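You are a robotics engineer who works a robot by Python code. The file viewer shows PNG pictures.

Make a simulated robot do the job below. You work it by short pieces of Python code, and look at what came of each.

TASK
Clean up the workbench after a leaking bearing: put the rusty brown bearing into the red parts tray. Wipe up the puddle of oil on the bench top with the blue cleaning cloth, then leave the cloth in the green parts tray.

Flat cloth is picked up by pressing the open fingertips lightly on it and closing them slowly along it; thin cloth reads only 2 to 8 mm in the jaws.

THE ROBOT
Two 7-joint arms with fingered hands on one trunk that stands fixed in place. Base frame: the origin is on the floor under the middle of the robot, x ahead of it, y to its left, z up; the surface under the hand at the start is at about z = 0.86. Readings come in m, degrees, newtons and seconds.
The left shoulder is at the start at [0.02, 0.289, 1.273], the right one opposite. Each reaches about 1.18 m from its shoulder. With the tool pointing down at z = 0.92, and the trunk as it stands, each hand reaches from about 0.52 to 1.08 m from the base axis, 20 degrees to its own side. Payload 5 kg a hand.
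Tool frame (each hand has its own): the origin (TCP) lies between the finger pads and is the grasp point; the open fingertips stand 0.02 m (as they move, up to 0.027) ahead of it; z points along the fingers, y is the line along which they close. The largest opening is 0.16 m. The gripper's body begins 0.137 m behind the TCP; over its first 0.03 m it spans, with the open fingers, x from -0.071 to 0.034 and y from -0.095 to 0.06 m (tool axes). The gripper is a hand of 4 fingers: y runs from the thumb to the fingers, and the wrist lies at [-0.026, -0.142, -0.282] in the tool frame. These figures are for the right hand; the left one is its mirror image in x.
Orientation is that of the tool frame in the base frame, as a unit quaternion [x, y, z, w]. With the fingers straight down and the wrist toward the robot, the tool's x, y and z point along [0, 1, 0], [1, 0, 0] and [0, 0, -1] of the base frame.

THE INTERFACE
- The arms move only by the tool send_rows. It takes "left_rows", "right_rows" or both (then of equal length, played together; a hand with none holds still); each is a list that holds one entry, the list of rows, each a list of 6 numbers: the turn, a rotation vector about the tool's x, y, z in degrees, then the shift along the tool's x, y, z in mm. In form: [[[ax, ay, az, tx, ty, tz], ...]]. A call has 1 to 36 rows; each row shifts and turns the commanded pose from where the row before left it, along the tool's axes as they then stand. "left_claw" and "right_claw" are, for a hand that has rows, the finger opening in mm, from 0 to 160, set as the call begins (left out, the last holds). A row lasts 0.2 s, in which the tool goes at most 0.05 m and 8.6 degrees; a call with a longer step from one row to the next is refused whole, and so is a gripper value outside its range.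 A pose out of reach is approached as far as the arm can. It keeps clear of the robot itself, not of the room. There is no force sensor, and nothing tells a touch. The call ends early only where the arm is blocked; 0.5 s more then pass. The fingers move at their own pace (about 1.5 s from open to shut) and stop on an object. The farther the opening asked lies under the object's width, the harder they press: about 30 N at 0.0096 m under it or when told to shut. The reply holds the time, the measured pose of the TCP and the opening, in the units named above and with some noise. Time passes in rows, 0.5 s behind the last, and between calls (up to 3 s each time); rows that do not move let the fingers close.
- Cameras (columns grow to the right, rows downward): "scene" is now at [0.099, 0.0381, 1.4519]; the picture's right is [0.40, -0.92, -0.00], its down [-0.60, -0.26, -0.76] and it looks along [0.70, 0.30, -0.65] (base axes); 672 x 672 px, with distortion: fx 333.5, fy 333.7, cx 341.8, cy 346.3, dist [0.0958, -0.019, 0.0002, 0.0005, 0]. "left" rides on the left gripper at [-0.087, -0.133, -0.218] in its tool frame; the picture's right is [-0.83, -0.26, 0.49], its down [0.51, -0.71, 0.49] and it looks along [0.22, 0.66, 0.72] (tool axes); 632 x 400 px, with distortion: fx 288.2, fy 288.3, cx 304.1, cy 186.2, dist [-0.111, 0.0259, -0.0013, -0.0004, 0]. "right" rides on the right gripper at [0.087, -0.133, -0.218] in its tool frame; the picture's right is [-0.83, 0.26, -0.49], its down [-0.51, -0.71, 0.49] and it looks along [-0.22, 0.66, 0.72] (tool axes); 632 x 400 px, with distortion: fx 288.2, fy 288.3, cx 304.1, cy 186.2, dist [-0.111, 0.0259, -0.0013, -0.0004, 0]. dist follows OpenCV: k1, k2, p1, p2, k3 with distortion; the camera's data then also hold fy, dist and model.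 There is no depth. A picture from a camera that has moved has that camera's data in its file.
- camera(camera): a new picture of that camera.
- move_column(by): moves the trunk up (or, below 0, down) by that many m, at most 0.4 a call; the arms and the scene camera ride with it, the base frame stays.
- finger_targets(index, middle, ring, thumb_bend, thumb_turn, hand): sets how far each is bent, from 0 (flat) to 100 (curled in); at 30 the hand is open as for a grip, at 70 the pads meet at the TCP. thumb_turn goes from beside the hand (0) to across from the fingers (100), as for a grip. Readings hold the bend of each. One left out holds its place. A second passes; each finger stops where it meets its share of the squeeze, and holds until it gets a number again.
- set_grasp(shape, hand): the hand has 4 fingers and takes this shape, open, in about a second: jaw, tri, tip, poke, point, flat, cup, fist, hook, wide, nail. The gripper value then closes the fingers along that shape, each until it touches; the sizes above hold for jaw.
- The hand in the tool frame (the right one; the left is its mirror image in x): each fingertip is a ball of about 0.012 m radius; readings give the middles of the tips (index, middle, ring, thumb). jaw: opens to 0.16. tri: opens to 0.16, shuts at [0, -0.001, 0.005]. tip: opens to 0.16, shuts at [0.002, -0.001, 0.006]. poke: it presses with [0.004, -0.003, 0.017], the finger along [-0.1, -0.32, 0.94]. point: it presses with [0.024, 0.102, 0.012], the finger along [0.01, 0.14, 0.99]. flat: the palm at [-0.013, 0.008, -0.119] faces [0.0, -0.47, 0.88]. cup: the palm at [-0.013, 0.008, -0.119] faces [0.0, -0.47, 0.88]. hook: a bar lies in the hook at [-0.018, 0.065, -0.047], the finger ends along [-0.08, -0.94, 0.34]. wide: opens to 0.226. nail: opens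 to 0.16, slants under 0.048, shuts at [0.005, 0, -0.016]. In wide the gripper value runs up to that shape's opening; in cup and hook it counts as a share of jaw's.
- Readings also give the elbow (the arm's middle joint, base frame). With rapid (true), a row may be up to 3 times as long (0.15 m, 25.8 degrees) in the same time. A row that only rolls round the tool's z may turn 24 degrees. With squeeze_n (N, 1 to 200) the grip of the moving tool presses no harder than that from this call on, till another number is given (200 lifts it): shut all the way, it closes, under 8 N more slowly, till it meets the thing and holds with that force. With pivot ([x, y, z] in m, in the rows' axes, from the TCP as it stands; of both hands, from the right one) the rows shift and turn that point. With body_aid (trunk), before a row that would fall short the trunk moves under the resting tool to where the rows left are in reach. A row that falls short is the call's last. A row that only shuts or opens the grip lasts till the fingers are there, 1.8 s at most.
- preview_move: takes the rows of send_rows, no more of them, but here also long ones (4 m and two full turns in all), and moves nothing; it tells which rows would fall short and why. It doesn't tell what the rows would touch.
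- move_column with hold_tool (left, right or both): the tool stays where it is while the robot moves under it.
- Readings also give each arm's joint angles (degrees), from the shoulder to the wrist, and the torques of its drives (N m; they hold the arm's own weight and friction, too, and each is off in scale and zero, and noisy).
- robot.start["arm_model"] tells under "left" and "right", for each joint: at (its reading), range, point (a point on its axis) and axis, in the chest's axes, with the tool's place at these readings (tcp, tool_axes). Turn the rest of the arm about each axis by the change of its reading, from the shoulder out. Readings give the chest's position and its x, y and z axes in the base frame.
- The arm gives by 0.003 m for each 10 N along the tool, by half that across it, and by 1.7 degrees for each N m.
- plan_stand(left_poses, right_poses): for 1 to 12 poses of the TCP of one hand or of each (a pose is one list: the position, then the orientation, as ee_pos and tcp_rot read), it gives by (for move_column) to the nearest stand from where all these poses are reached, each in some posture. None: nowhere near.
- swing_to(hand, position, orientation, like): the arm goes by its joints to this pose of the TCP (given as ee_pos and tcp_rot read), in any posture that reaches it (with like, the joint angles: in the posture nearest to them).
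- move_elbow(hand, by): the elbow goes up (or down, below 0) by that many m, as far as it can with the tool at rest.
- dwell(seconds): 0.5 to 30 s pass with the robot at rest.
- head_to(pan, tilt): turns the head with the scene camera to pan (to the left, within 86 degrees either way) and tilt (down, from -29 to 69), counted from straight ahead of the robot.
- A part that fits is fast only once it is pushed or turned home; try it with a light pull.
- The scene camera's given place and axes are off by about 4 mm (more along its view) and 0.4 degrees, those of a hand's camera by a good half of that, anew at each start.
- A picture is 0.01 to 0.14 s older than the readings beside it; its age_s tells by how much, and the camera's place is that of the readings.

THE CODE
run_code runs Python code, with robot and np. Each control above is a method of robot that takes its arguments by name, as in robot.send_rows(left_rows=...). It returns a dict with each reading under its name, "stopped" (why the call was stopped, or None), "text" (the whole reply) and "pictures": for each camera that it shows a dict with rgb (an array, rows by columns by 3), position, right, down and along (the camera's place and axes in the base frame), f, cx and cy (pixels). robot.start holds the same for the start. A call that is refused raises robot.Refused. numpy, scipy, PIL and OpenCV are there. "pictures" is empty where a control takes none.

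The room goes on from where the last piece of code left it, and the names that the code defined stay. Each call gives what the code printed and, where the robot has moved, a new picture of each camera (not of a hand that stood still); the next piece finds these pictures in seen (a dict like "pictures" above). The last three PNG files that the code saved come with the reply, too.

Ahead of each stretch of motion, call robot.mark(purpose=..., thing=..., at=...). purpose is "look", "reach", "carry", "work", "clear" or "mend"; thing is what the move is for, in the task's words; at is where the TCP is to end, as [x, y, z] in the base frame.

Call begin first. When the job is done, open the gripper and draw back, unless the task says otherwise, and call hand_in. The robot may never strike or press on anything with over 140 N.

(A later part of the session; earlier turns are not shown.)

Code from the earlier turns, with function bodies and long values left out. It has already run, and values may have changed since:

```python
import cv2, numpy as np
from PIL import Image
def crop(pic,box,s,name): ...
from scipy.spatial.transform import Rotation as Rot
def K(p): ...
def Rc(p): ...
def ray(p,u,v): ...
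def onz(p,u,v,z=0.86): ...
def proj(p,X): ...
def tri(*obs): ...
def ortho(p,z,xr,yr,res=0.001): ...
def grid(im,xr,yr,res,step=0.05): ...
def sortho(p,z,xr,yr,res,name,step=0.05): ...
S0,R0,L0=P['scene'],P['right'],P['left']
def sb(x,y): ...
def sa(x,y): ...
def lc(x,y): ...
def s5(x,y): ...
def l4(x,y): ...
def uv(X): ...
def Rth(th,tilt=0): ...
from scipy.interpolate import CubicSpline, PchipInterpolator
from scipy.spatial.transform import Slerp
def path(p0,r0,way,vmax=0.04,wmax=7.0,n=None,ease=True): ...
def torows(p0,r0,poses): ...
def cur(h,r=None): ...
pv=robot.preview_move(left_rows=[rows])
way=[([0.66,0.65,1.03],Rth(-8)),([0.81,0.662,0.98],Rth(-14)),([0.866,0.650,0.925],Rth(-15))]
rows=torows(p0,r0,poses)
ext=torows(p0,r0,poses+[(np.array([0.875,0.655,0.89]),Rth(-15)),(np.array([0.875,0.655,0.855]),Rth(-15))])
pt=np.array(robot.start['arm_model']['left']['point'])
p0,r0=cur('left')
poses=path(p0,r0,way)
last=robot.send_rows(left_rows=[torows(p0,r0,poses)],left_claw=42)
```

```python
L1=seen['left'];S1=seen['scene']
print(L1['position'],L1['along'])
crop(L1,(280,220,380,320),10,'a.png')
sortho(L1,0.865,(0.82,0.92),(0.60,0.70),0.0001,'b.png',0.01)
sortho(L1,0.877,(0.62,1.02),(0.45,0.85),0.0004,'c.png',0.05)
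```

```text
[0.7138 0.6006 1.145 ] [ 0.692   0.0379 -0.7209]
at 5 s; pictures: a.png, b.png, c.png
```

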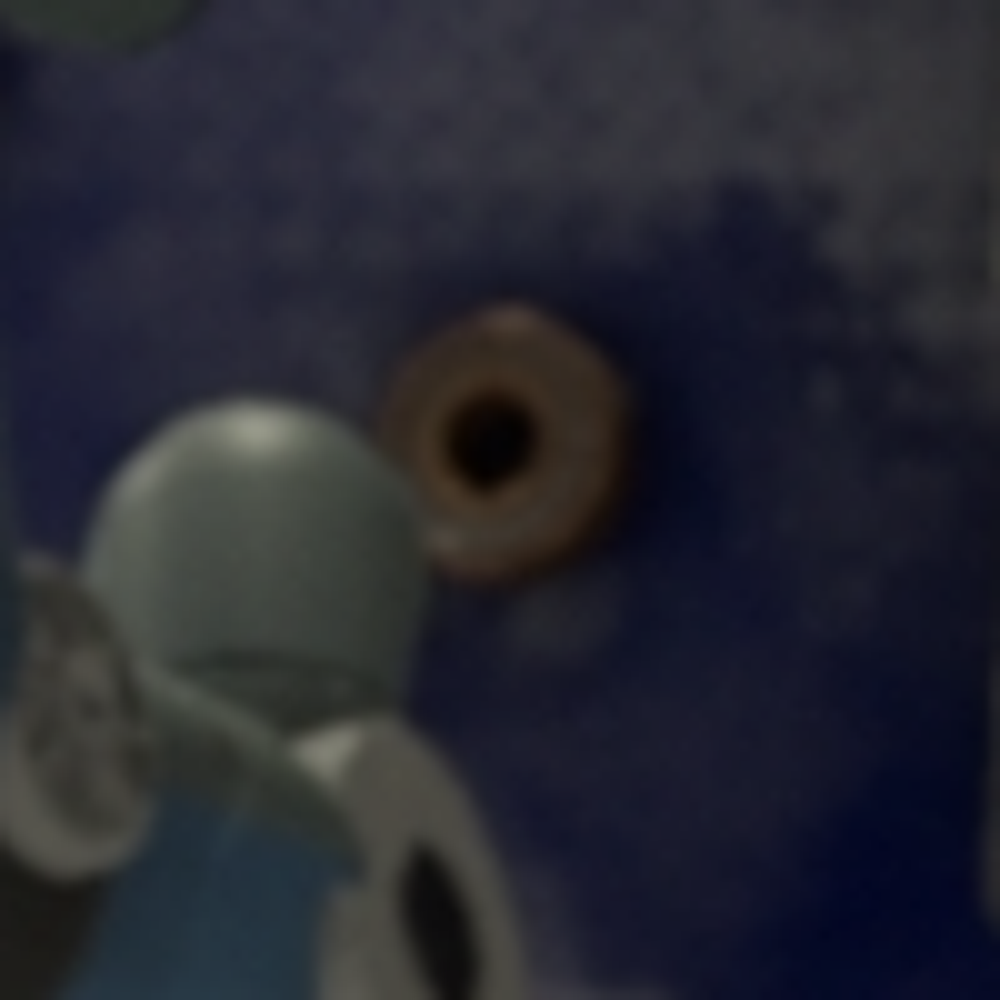

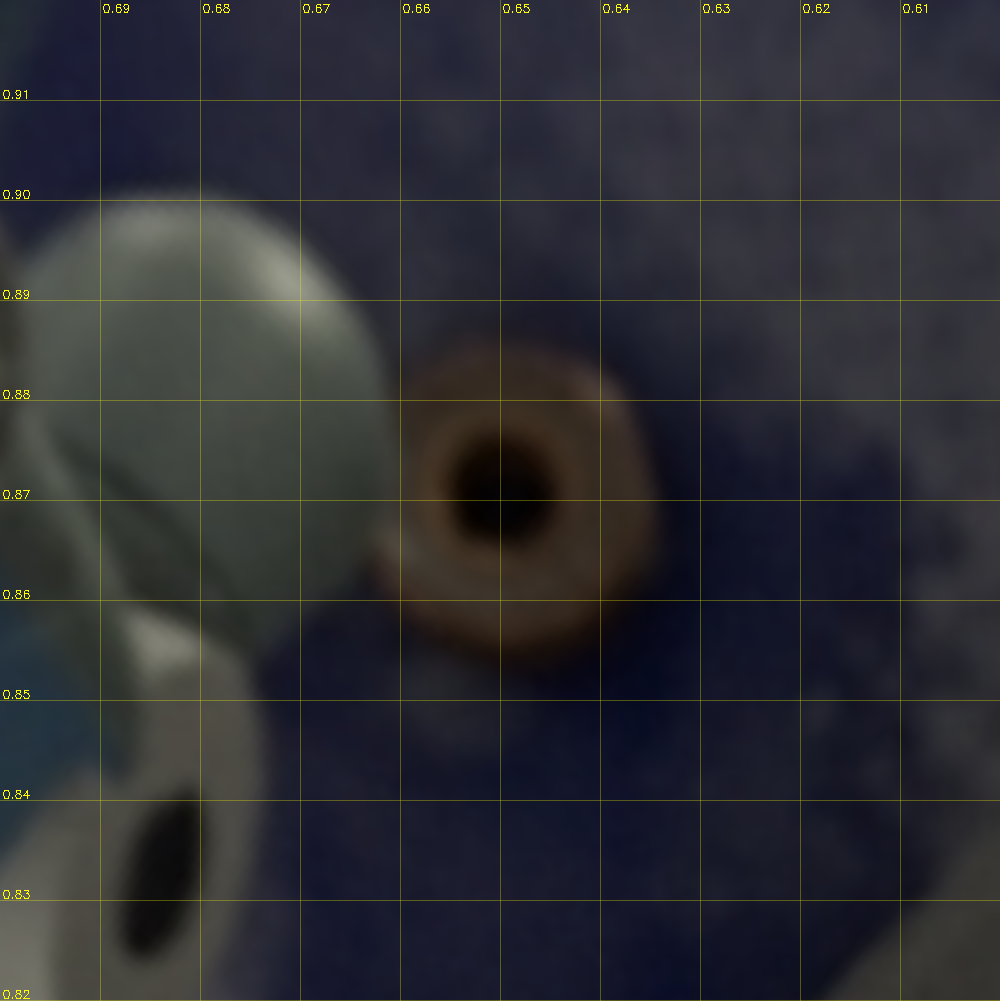

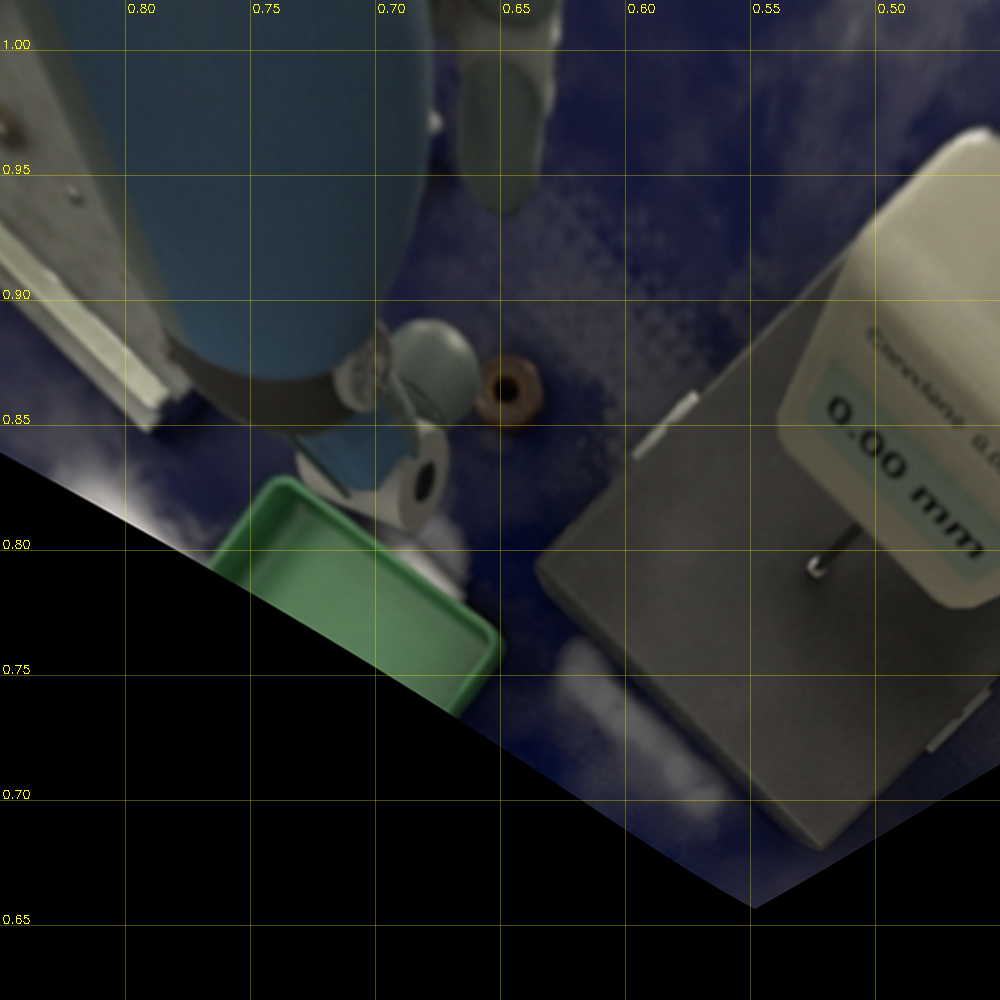

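```python
L1b=robot.camera(camera='left'); print(L1b['text'][:300]); L1b=L1b['pictures']['left']
b1=(L1,280+493/10-.5,220+437/10-.5)
print(tri(b1,sb(285,445)),tri(b1,lc(352,540)),tri(b1,sb(285,445),lc(352,540)))
print('probe',tri((L1,474.5,228),lc(520,466)),tri((L1,474.5,228),sb(411,533)))
for z in (0.862,0.865,0.868): print(onz(*b1,z=z).round(4),onz(L1b,*b1[1:],z=z).round(4))
p,r=cur('left'); tips=p+r.apply(np.array(last['left_fingertips'])); print(tips.round(4),proj(L1,tips))
im=(np.asarray(L1['rgb']).astype(float)+np.asarray(L1b['rgb']))/2
im=np.clip(im*2.2,0,255).astype(np.uint8)
big=cv2.resize(im[180:320,250:390],None,fx=7,fy=7,interpolation=cv2.INTER_CUBIC)
for t,q in zip(tips,proj(L1,tips)):
    rad=288*0.012/np.linalg.norm(t-L1['position'])
    cv2.circle(big,(int((q[0]-250+.5)*7),int((q[1]-180+.5)*7)),int(rad*7),(255,255,0),1)
Image.fromarray(big).save('a.png')
# bench height from the cloth corners, seen by two hand cameras
crop(R0,(60,130,320,350),4,'b.png'); crop(L0,(410,0,590,120),6,'c.png')
```

```text
taken
(array([0.8753, 0.6515, 0.856 ]), [0.0009, 0.0009]) (array([0.8693, 0.6486, 0.8682]), [0.0002, 0.0002]) (array([0.8733, 0.6499, 0.8611]), [0.0002, 0.0035, 0.0035])
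probe (array([0.782 , 0.5337, 0.9106]), [0.0004, 0.0004]) (array([0.7848, 0.5308, 0.9003]), [0.0005, 0.0005])
[0.8727 0.6499 0.862 ] [0.8727 0.6499 0.862 ]
[0.871  0.6494 0.865 ] [0.871  0.6494 0.865 ]
[0.8694 0.6489 0.868 ] [0.8694 0.6489 0.868 ]
[[0.8968 0.637  0.9434]
 [0.8632 0.666  1.0019]
 [0.8662 0.6959 1.0159]
 [0.8308 0.6558 0.945 ]] [[289.25506653 210.61019494]
 [238.06676642 230.50882444]
 [194.40546903 247.55527011]
 [306.64603889 275.64036074]]
at 5 s; pictures: a.png, b.png, c.png
```

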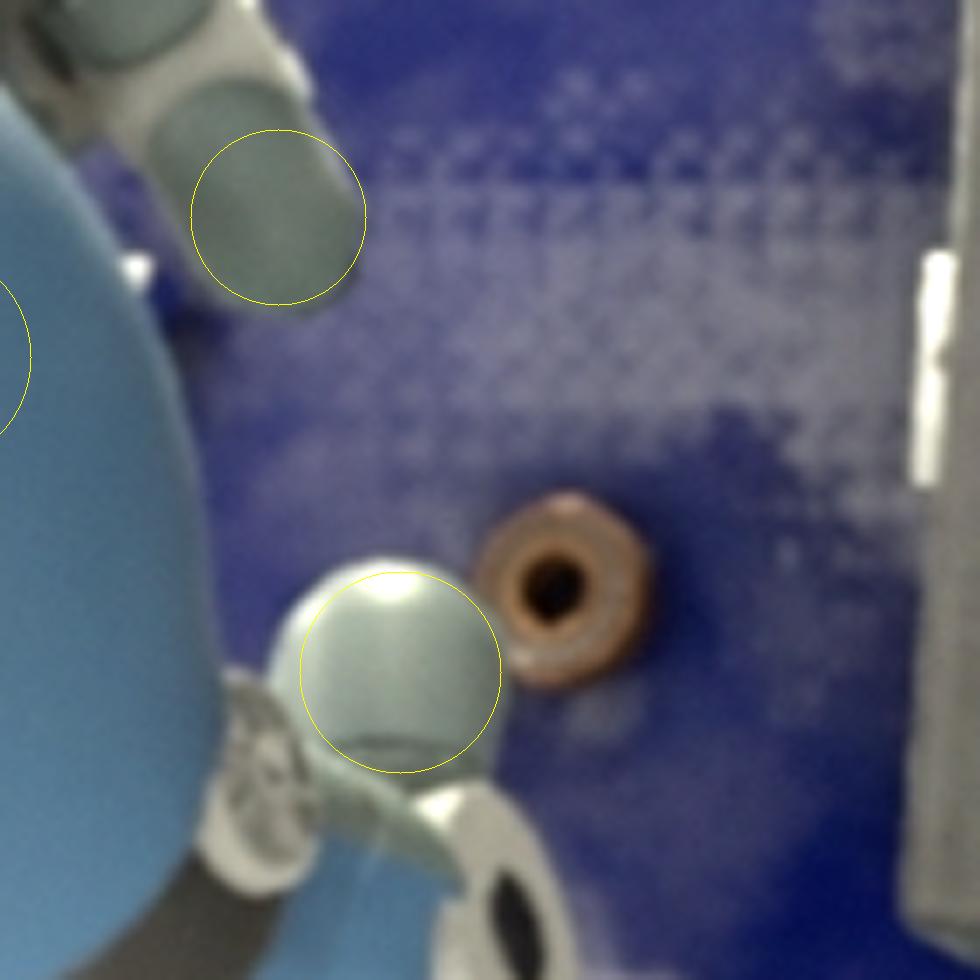

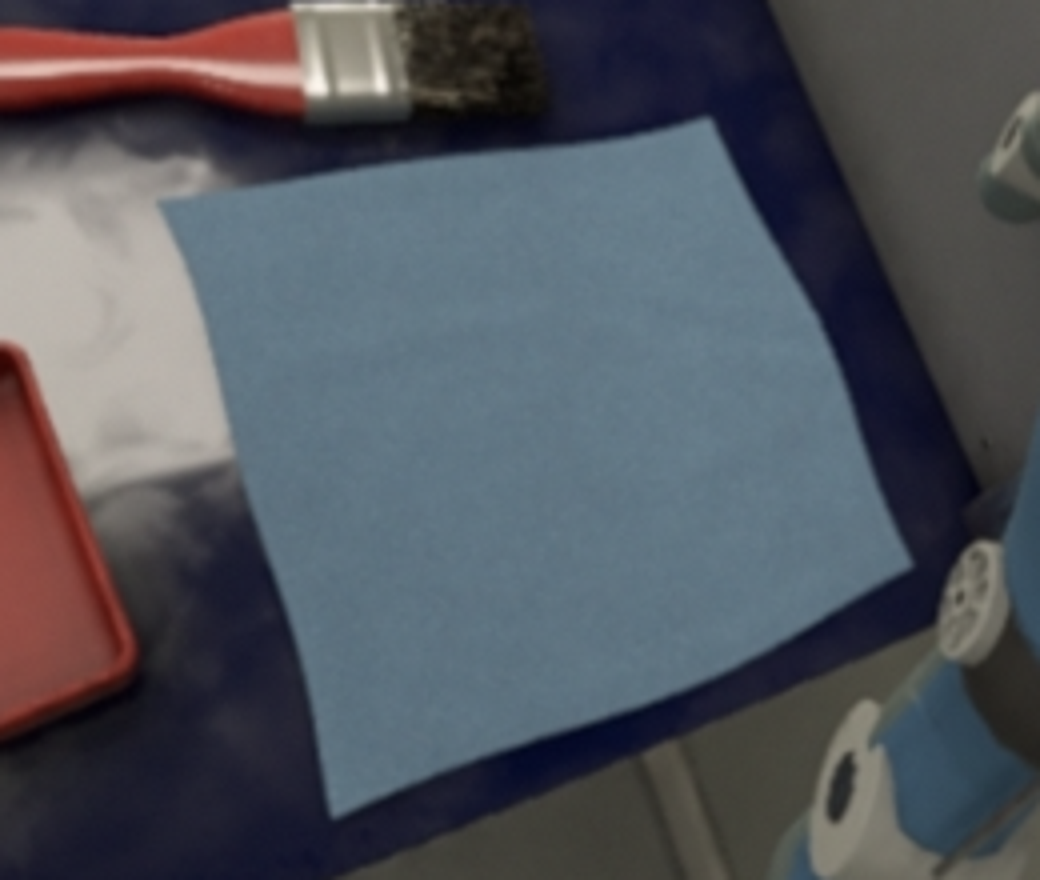

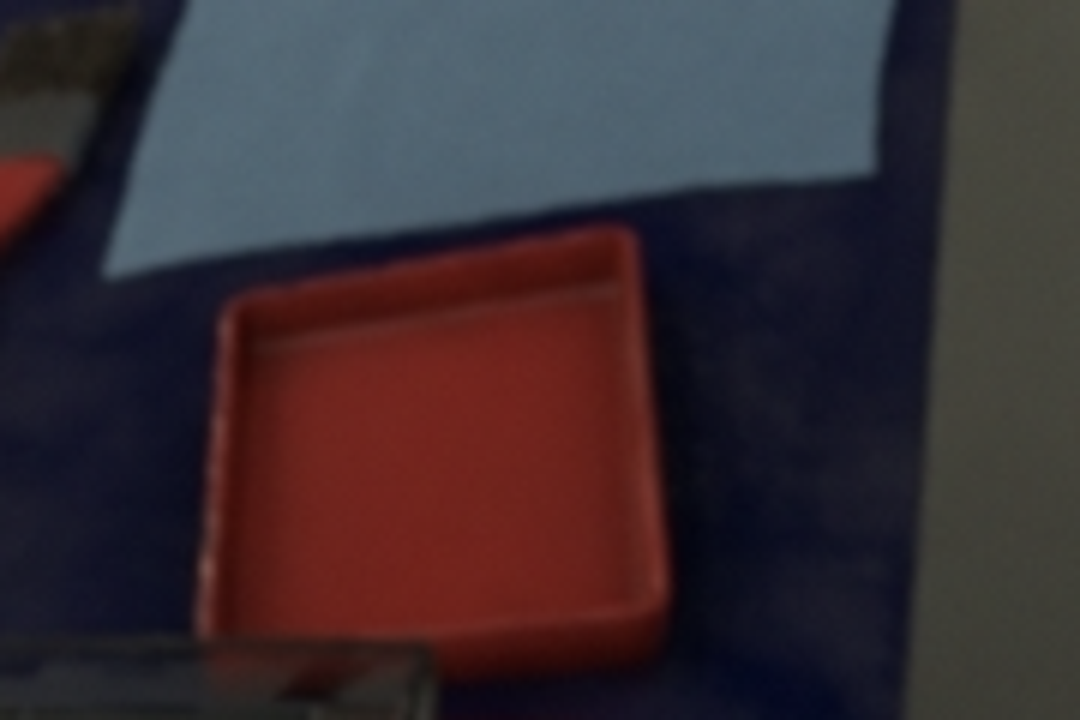

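```python
def rb(x,y): return (R0,60+x/4-.5,130+y/4-.5)
def l6(x,y): return (L0,410+x/6-.5,y/6-.5)
def sc(x,y): return (S0,300+x/4-.5,130+y/4-.5)
print(tri(rb(158,200),l6(102,280)),tri(rb(332,821),l6(877,176)))
print(tri(rb(158,200),sc(304,812)),tri(rb(332,821),sc(479,1014)),tri(rb(711,115),sc(559,735)),tri(rb(915,567),sc(771,912)))
```

```text
(array([0.8345, 0.2526, 0.8592]), [0.0001, 0.0001]) (array([0.6855, 0.091 , 0.8589]), [0.0011, 0.0011])
(array([0.8373, 0.2536, 0.8515]), [0.0018, 0.0018]) (array([0.6868, 0.0902, 0.8549]), [0.0014, 0.0014]) (array([1.0063, 0.1038, 0.8506]), [0.0009, 0.0009]) (array([ 0.8512, -0.0603,  0.8552]), [0.0009, 0.0009])
at 5 s; pictures: none, as the robot has not moved
```

```python
def show(r,h='left'):
    print(r['stopped'],r['clock'],r[h+'_ee_pos'],r[h+'_tcp_rot'],'w',r[h+'_grip_width'],r[h+'_bend'])
    print(' tips',r[h+'_fingertips']); print(' q',r[h+'_joint angles'],' tq',r[h+'_joint torques'],'elbow',r[h+'_elbow'])
B=np.array([0.8705,0.6492,0.858])
tgt=B-Rth(-15).apply([-0.0035,-0.0006,0])
robot.mark(purpose='reach',thing='rusty brown bearing',at=tgt.round(4).tolist())
p0,r0=cur('left')
poses=[(np.r_[p0[:2]+(tgt[:2]-p0[:2])*a,z],Rth(-15)) for a,z in [(0.5,0.912),(0.9,0.892),(1,0.875),(1,0.864),(1,0.858)]]
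last=robot.send_rows(left_rows=[torows(p0,r0,poses)])
print(tgt);show(last)
```

```text
[0.87198542 0.65242545 0.858     ]
None 6.7 [0.8701, 0.6509, 0.8586] [0.792, 0.611, -0.003, -0.002] w 0.0405 [70.0, 93.0, 95.0, 43.0, 100.0]
 tips [[-0.0039, 0.0337, -0.0149], [0.0152, -0.0061, -0.0736], [0.0448, -0.011, -0.0877], [-0.0031, -0.0349, -0.0169]]
 q [97.6, 21.0, -33.8, 38.1, -104.4, 50.1, 100.4]  tq [54.27, -2.35, -4.21, -15.74, 2.33, -0.32, 0.24] elbow [0.4298, 0.4672, 1.3015]
at 7 s; pictures: scene, left
```

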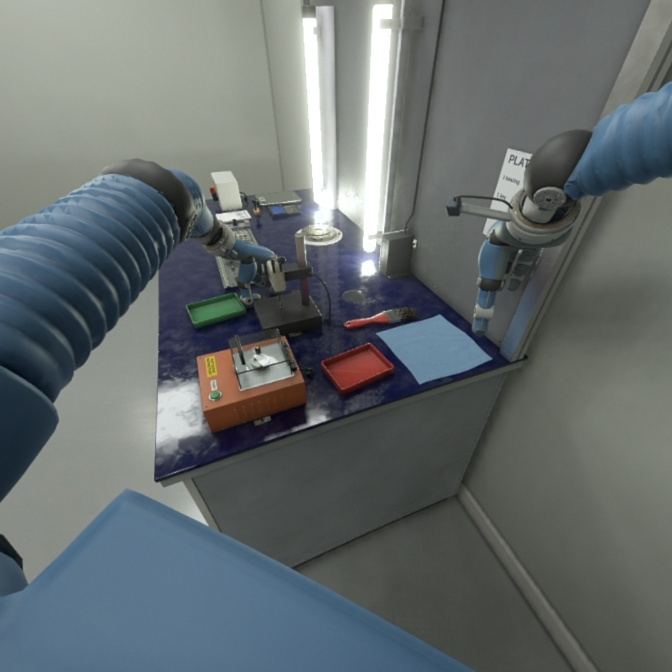

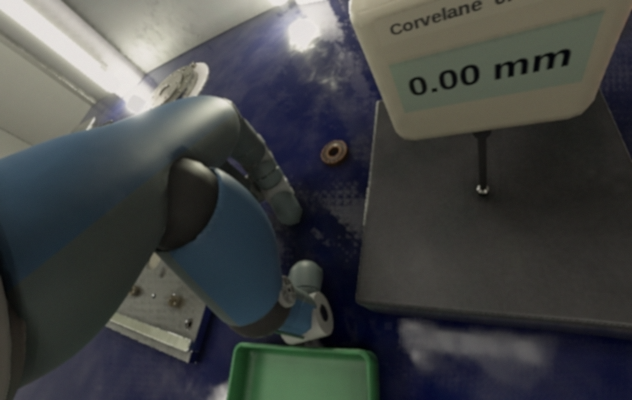

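```python
L2=seen['left'];S2=seen['scene']
print(onz(L2,334,152,0.866), proj(L2,[0.8705,0.6492,0.866]))
crop(L2,(230,110,400,360),4,'a.png')
crop(S2,(200,220,380,350),6,'b.png')
sortho(L2,0.866,(0.72,1.12),(0.42,0.82),0.0004,'c.png',0.05)
```

```text
[0.92924913 0.56813222 0.866     ] [[301.73951188 243.92353954]]
at 7 s; pictures: a.png, b.png, c.png
```

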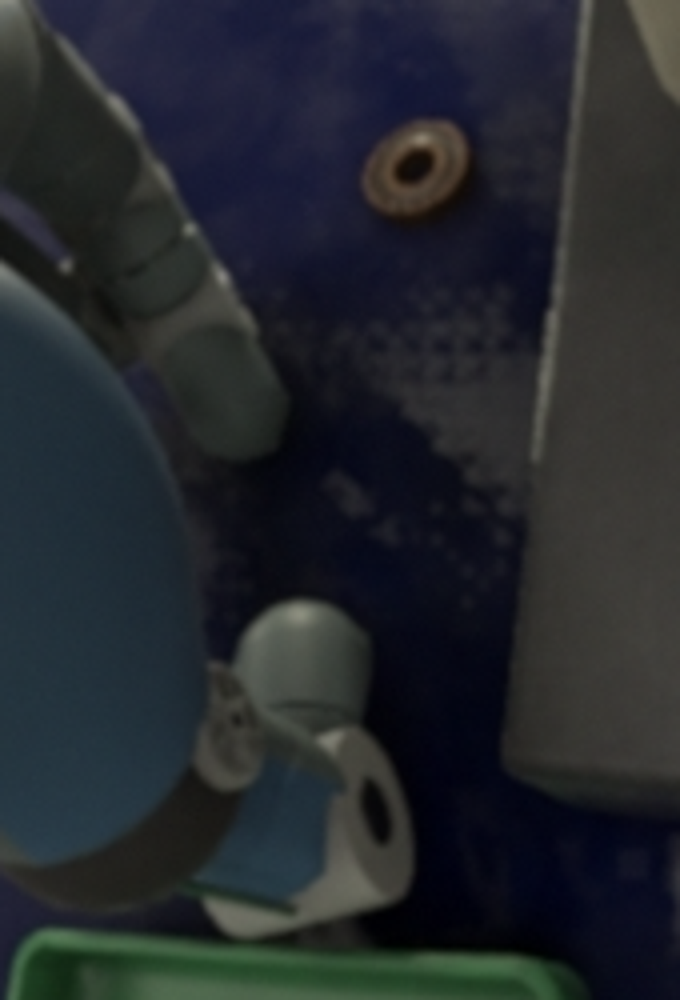

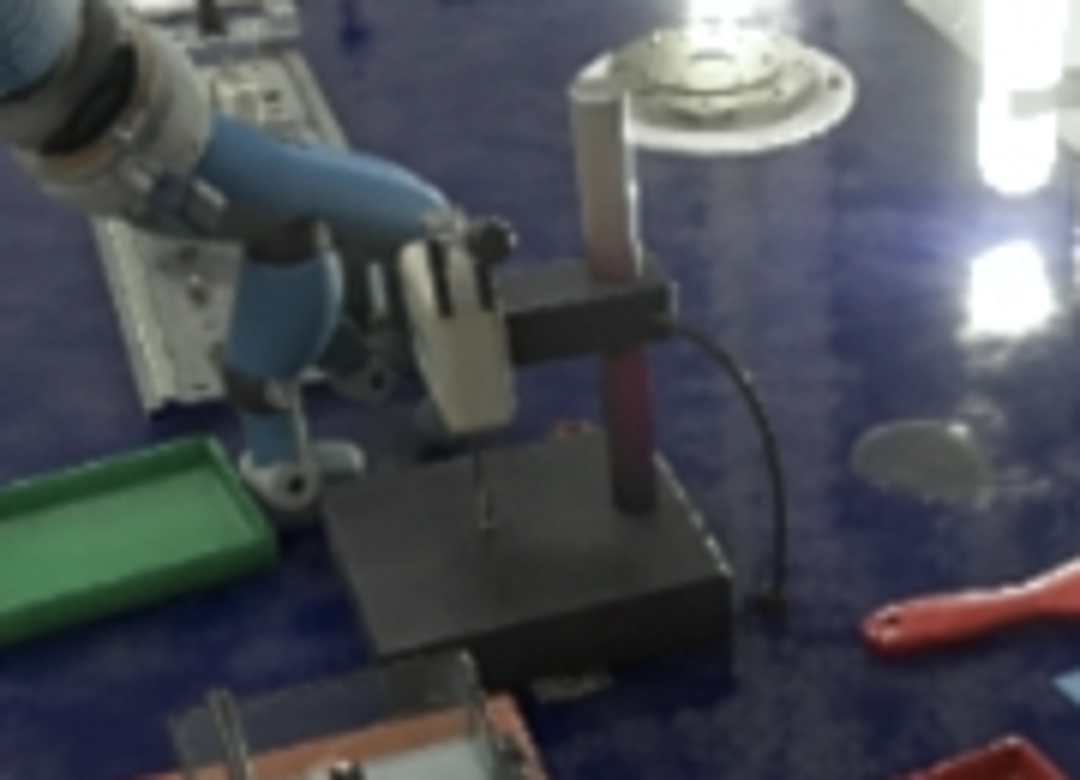

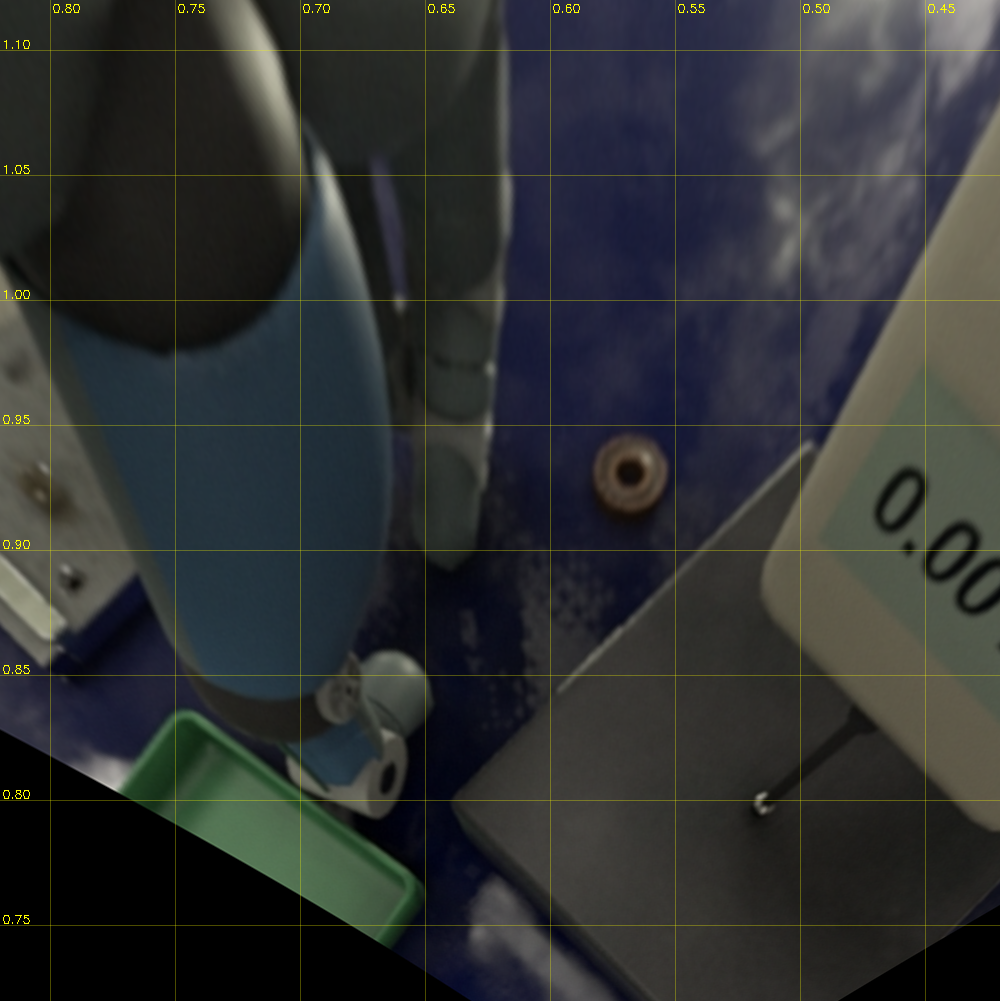

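```python
def cropb(pic,box,s,name,g=1.8):
    a=np.asarray(pic['rgb']).astype(float)/255
    a=(np.clip(a,0,1)**(1/g)*255).astype(np.uint8)
    im=Image.fromarray(a).crop(box); im.resize((im.width*s,im.height*s),Image.BICUBIC).save(name)
cropb(L1,(352,0,632,350),3,'a.png',1.5)
cropb(L2,(332,0,632,350),3,'b.png',1.5)
cropb(L0,(240,0,380,140),8,'c.png',1.5)
```

```text
at 7 s; pictures: a.png, b.png, c.png
```

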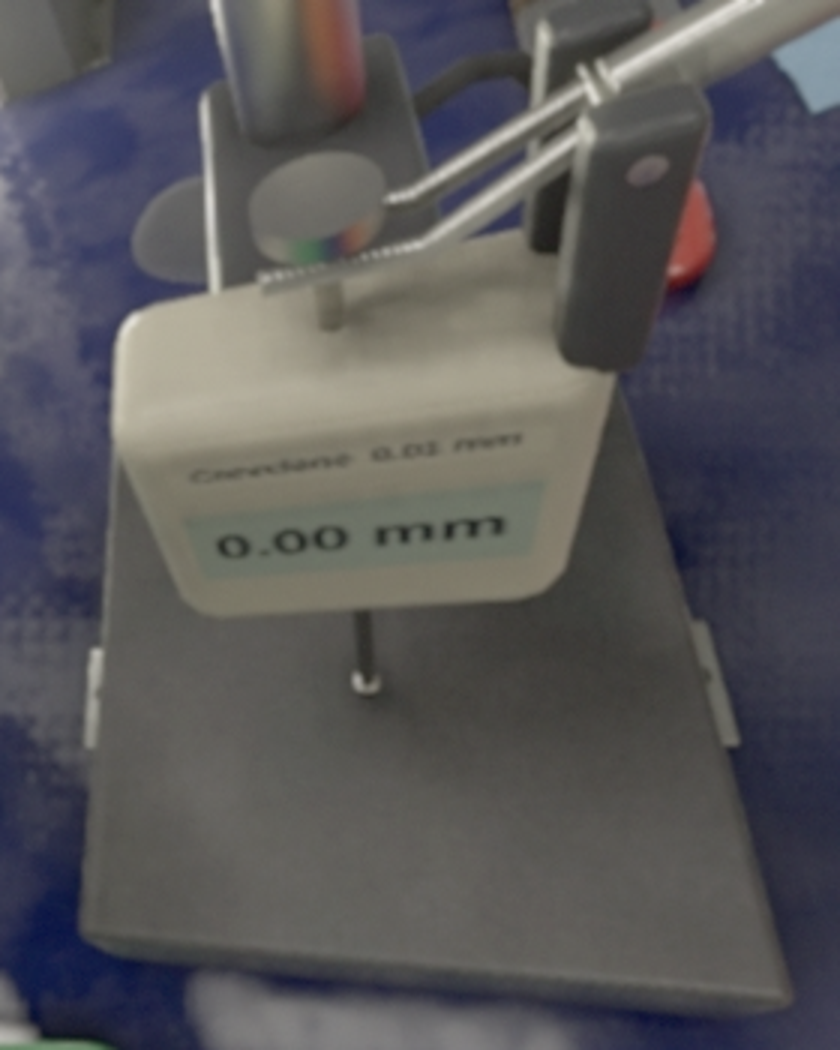

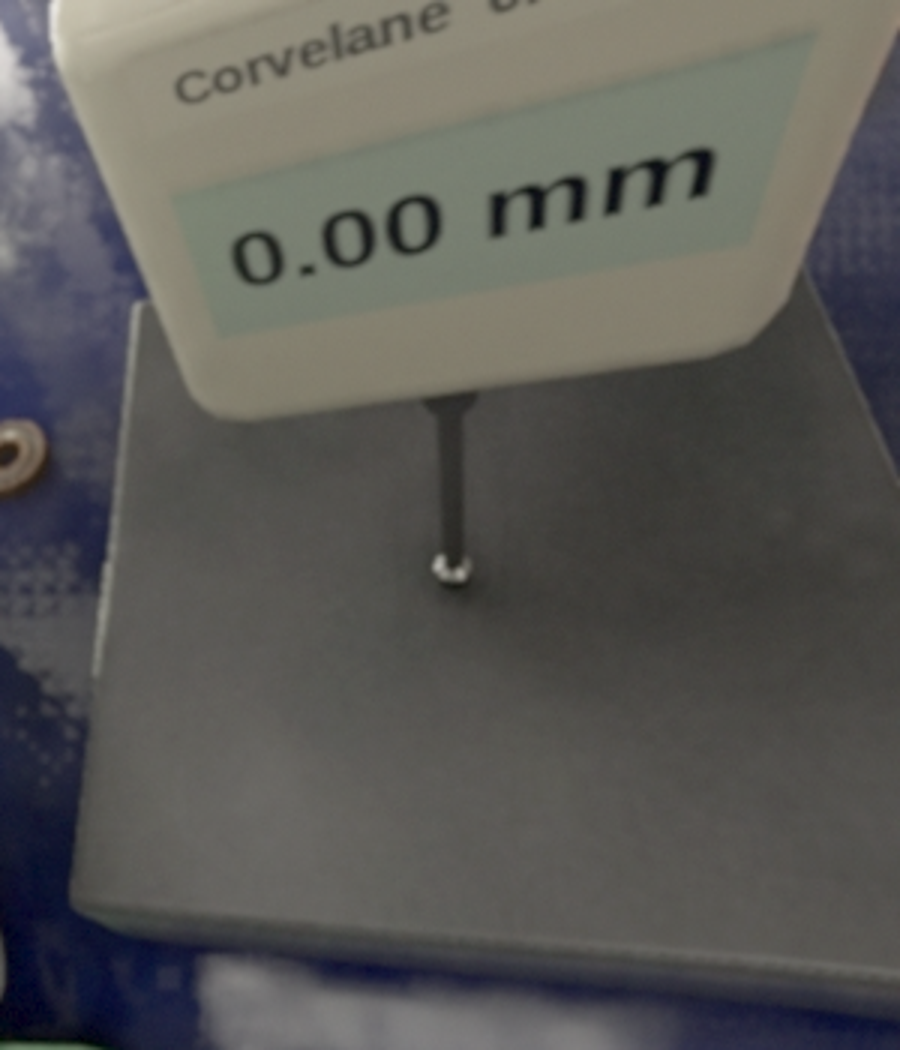

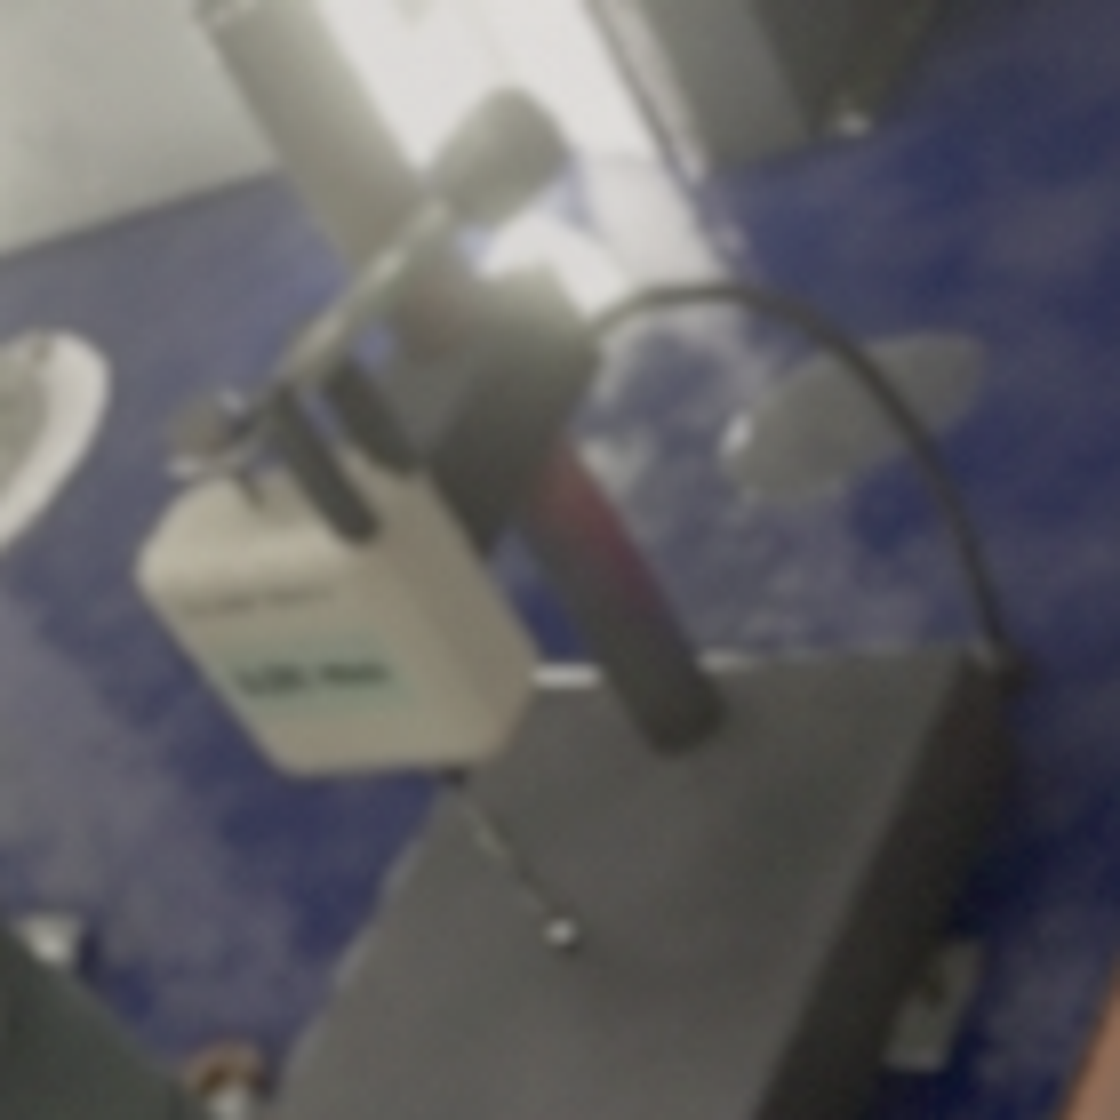

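```python
def a1(x,y): return (L1,352+x/3-.5,y/3-.5)
def a2(x,y): return (L2,332+x/3-.5,y/3-.5)
def a0(x,y): return (L0,240+x/8-.5,y/8-.5)
def s2(x,y): return (S2,200+x/6-.5,220+y/6-.5)
def T(n,*o):
    X,e=tri(*o); print(n,X,'uvz',uv(X),e)
T('disp TL',a1(183,518),a2(170,195),a0(215,665))
T('disp TR',a1(548,481),a2(818,32),a0(385,625))
T('disp BL',a1(208,578),a2(222,338))
T('disp BR',a1(533,555),a2(750,243),a0(425,705))
T('probe',a1(366,683),a2(452,570),a0(562,932),s2(486,524))
T('cap',a1(318,190),a0(203,420))
T('post top',a1(640,110),a0(278,395))
T('knob',a0(497,155),s2(492,240))
T('base A',a1(80,935),a2(70,905),s2(322,487))
T('base D',a2(135,300),s2(640,425))
T('base B',a1(790,1000),lc(603,597),s2(378,662))
T('bearing',(L2,334,151.5),s2(575,431))
print('head TL', uv(onz(*a1(112,430),z=1.035)),uv(onz(*a1(120,320),z=1.04)))
print('base edge',[uv(onz(*a2(*q),z=0.893)) for q in [(70,905),(135,300)]])
print('green',[onz(L2,*q,z=0.878).round(3) for q in [(234,345),(378,350)]],[onz(L1,*q,z=0.878).round(3) for q in [(278,346),(394,349)]])
print('fixture',[uv(onz(L2,*q,z=0.866)) for q in [(190,361),(207,312)]])
cropb(S2,(130,150,330,330),5,'a.png',1.2)
cropb(S0,(420,100,620,350),4,'b.png',1.2)
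cropb(S0,(0,180,230,390),4,'c.png',1.2)
```

```text
disp TL [0.7906 0.5612 1.0185] uvz [ 0.956 -0.162  1.018] [0.0005, 0.0013, 0.0018]
disp TR [0.7531 0.5244 1.0204] uvz [ 0.903 -0.162  1.02 ] [0.0008, 0.0005, 0.001]
disp BL [0.7908 0.5606 0.9973] uvz [ 0.956 -0.163  0.997] [0.0002, 0.0002]
disp BR [0.7523 0.5264 1.001 ] uvz [ 0.904 -0.16   1.001] [0.0004, 0.0005, 0.0002]
probe [0.7848 0.5317 0.9038] uvz [ 0.931 -0.179  0.904] [0.0005, 0.0011, 0.0041, 0.0039]
cap [0.7824 0.5319 1.0664] uvz [ 0.929 -0.177  1.066] [0.0002, 0.0002]
post top [0.7558 0.5152 1.0725] uvz [ 0.899 -0.17   1.072] [0.0001, 0.0001]
knob [0.7161 0.4595 1.0972] uvz [ 0.831 -0.181  1.097] [0.0034, 0.0034]
base A [0.7915 0.6351 0.8889] uvz [ 1.009 -0.111  0.889] [0.0006, 0.0009, 0.0012]
base D [0.9094 0.5119 0.8946] uvz [ 1.005 -0.281  0.895] [0.0038, 0.0038]
base B [0.6827 0.5271 0.8935] uvz [ 0.855 -0.11   0.894] [0.0008, 0.0047, 0.0045]
bearing [0.9311 0.5678 0.8625] uvz [ 1.06  -0.257  0.862] [0.0015, 0.0015]
head TL [ 0.964 -0.171  1.035] [ 0.962 -0.19   1.04 ]
base edge [array([ 1.007, -0.109,  0.893]), array([ 1.008, -0.288,  0.893])]
green [array([0.83 , 0.741, 0.878]), array([0.761, 0.644, 0.878])] [array([0.831, 0.739, 0.878]), array([0.762, 0.645, 0.878])]
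fixture [array([ 1.169, -0.037,  0.866]), array([ 1.166, -0.083,  0.866])]
at 7 s; pictures: a.png, b.png, c.png
```

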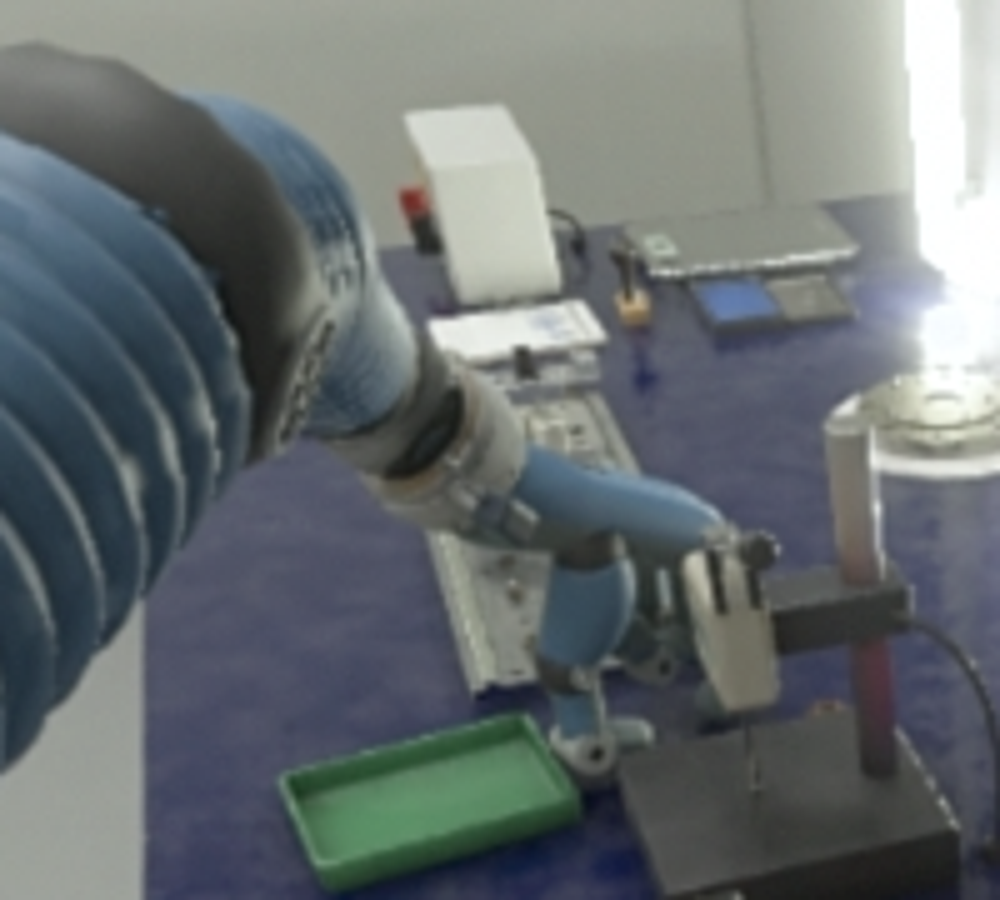

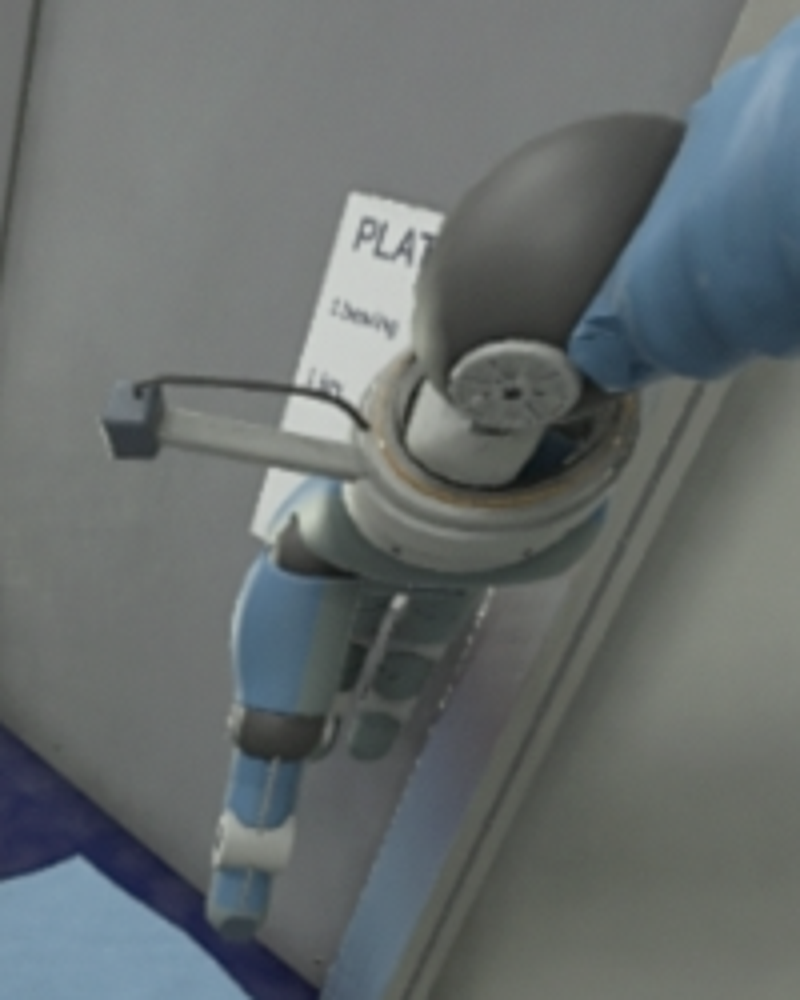

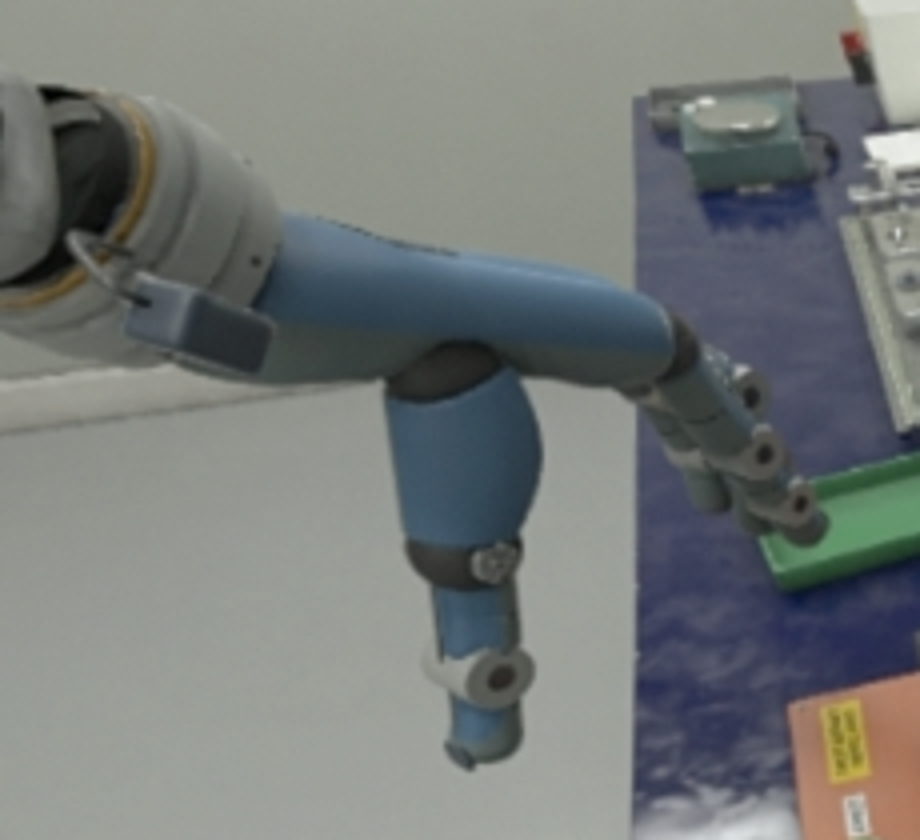

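```python
p2,r2=cur('left')
def tl(X): return r2.inv().apply(X-p2).round(4)
def s2a(x,y): return (S2,130+x/5-.5,150+y/5-.5)
X,e=tri((L2,324,313),s2a(596,755)); print('IP',tl(X),e)
X,e=tri((L2,287,293),s2a(597,678)); print('MCP',tl(X),e)
W=np.array([0.026,-0.142,-0.282]); ax=np.array([0,0.6,0.8])
def seg(a,b,r,n=6): return [np.r_[np.array(a)+(np.array(b)-np.array(a))*t,r] for t in np.linspace(0,1,n)]
def ring(c,R,r,n=14):
    e1=np.array([1.,0,0]);e2=np.cross(ax,e1)
    return [np.r_[c+R*(np.cos(a)*e1+np.sin(a)*e2),r] for a in np.linspace(0,2*np.pi,n,endpoint=False)]
CAM=np.array([-0.087,-0.133,-0.218]); ca=np.array([0.22,0.66,0.72])
parts={'cam':seg(CAM-0.004*ca,CAM-0.03*ca,0.016,3),'bracket':seg(CAM-0.02*ca,W+0.065*ax+[-0.045,0,0],0.008),
 'cuff':ring(W+0.045*ax,0.044,0.012)+ring(W+0.07*ax,0.044,0.012)+ring(W+0.095*ax,0.036,0.012),
 'wrist':[np.r_[W,0.05]],
 'palm':seg([-0.005,-0.065,-0.185],[-0.014,0.04,-0.105],0.025)+seg([0.05,-0.065,-0.185],[0.055,0.04,-0.105],0.025),
 'thumb1':seg([-0.008,-0.03,-0.135],[-0.002,-0.062,-0.075],0.025),
 'thumb2':seg([0,-0.066,-0.062],[0,-0.069,-0.02],0.017),
 'thumb3':seg([0,-0.069,-0.02],[-0.003,-0.035,-0.017],0.0145),
 'index':seg([-0.012,0.05,-0.095],[-0.008,0.07,-0.055],0.014)+seg([-0.008,0.07,-0.055],[-0.004,0.034,-0.015],0.012),
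 'curled':seg([0.018,0.05,-0.095],[0.018,0.04,-0.05],0.014)+seg([0.018,0.04,-0.05],[0.015,-0.006,-0.074],0.013)+seg([0.05,0.045,-0.10],[0.048,0.03,-0.058],0.014)+seg([0.048,0.03,-0.058],[0.045,-0.011,-0.088],0.013)}
parts={k:np.array(v) for k,v in parts.items()}
def draw(pic,p,r,box,s,name,mirror=False):
    im=np.array(Image.fromarray(np.asarray(pic['rgb']).astype(np.uint8)).crop(box).resize(((box[2]-box[0])*s,(box[3]-box[1])*s),Image.BICUBIC))
    for k,v in parts.items():
        c=v[:,:3]*([-1,1,1] if mirror else 1); X=p+r.apply(c); q=proj(pic,X); dz=(X-pic['position'])@pic['along']
        for a,d,rr in zip(q,dz,v[:,3]):
            if d>0.03: cv2.circle(im,(int((a[0]-box[0]+.5)*s),int((a[1]-box[1]+.5)*s)),int(pic['f']*rr/d*s),(255,255,0),1)
    Image.fromarray(im).save(name)
draw(S2,p2,r2,(160,190,310,330),7,'a.png')
draw(S0,*cur('left',robot.start),(0,180,230,390),4,'b.png')
draw(S0,*cur('right',robot.start),(420,100,620,350),4,'c.png',True)
```

```text
IP [-0.0059 -0.0665 -0.016 ] [0.0001, 0.0001]
MCP [-0.0083 -0.0598 -0.0673] [0.0035, 0.0035]
at 7 s; pictures: a.png, b.png, c.png
```

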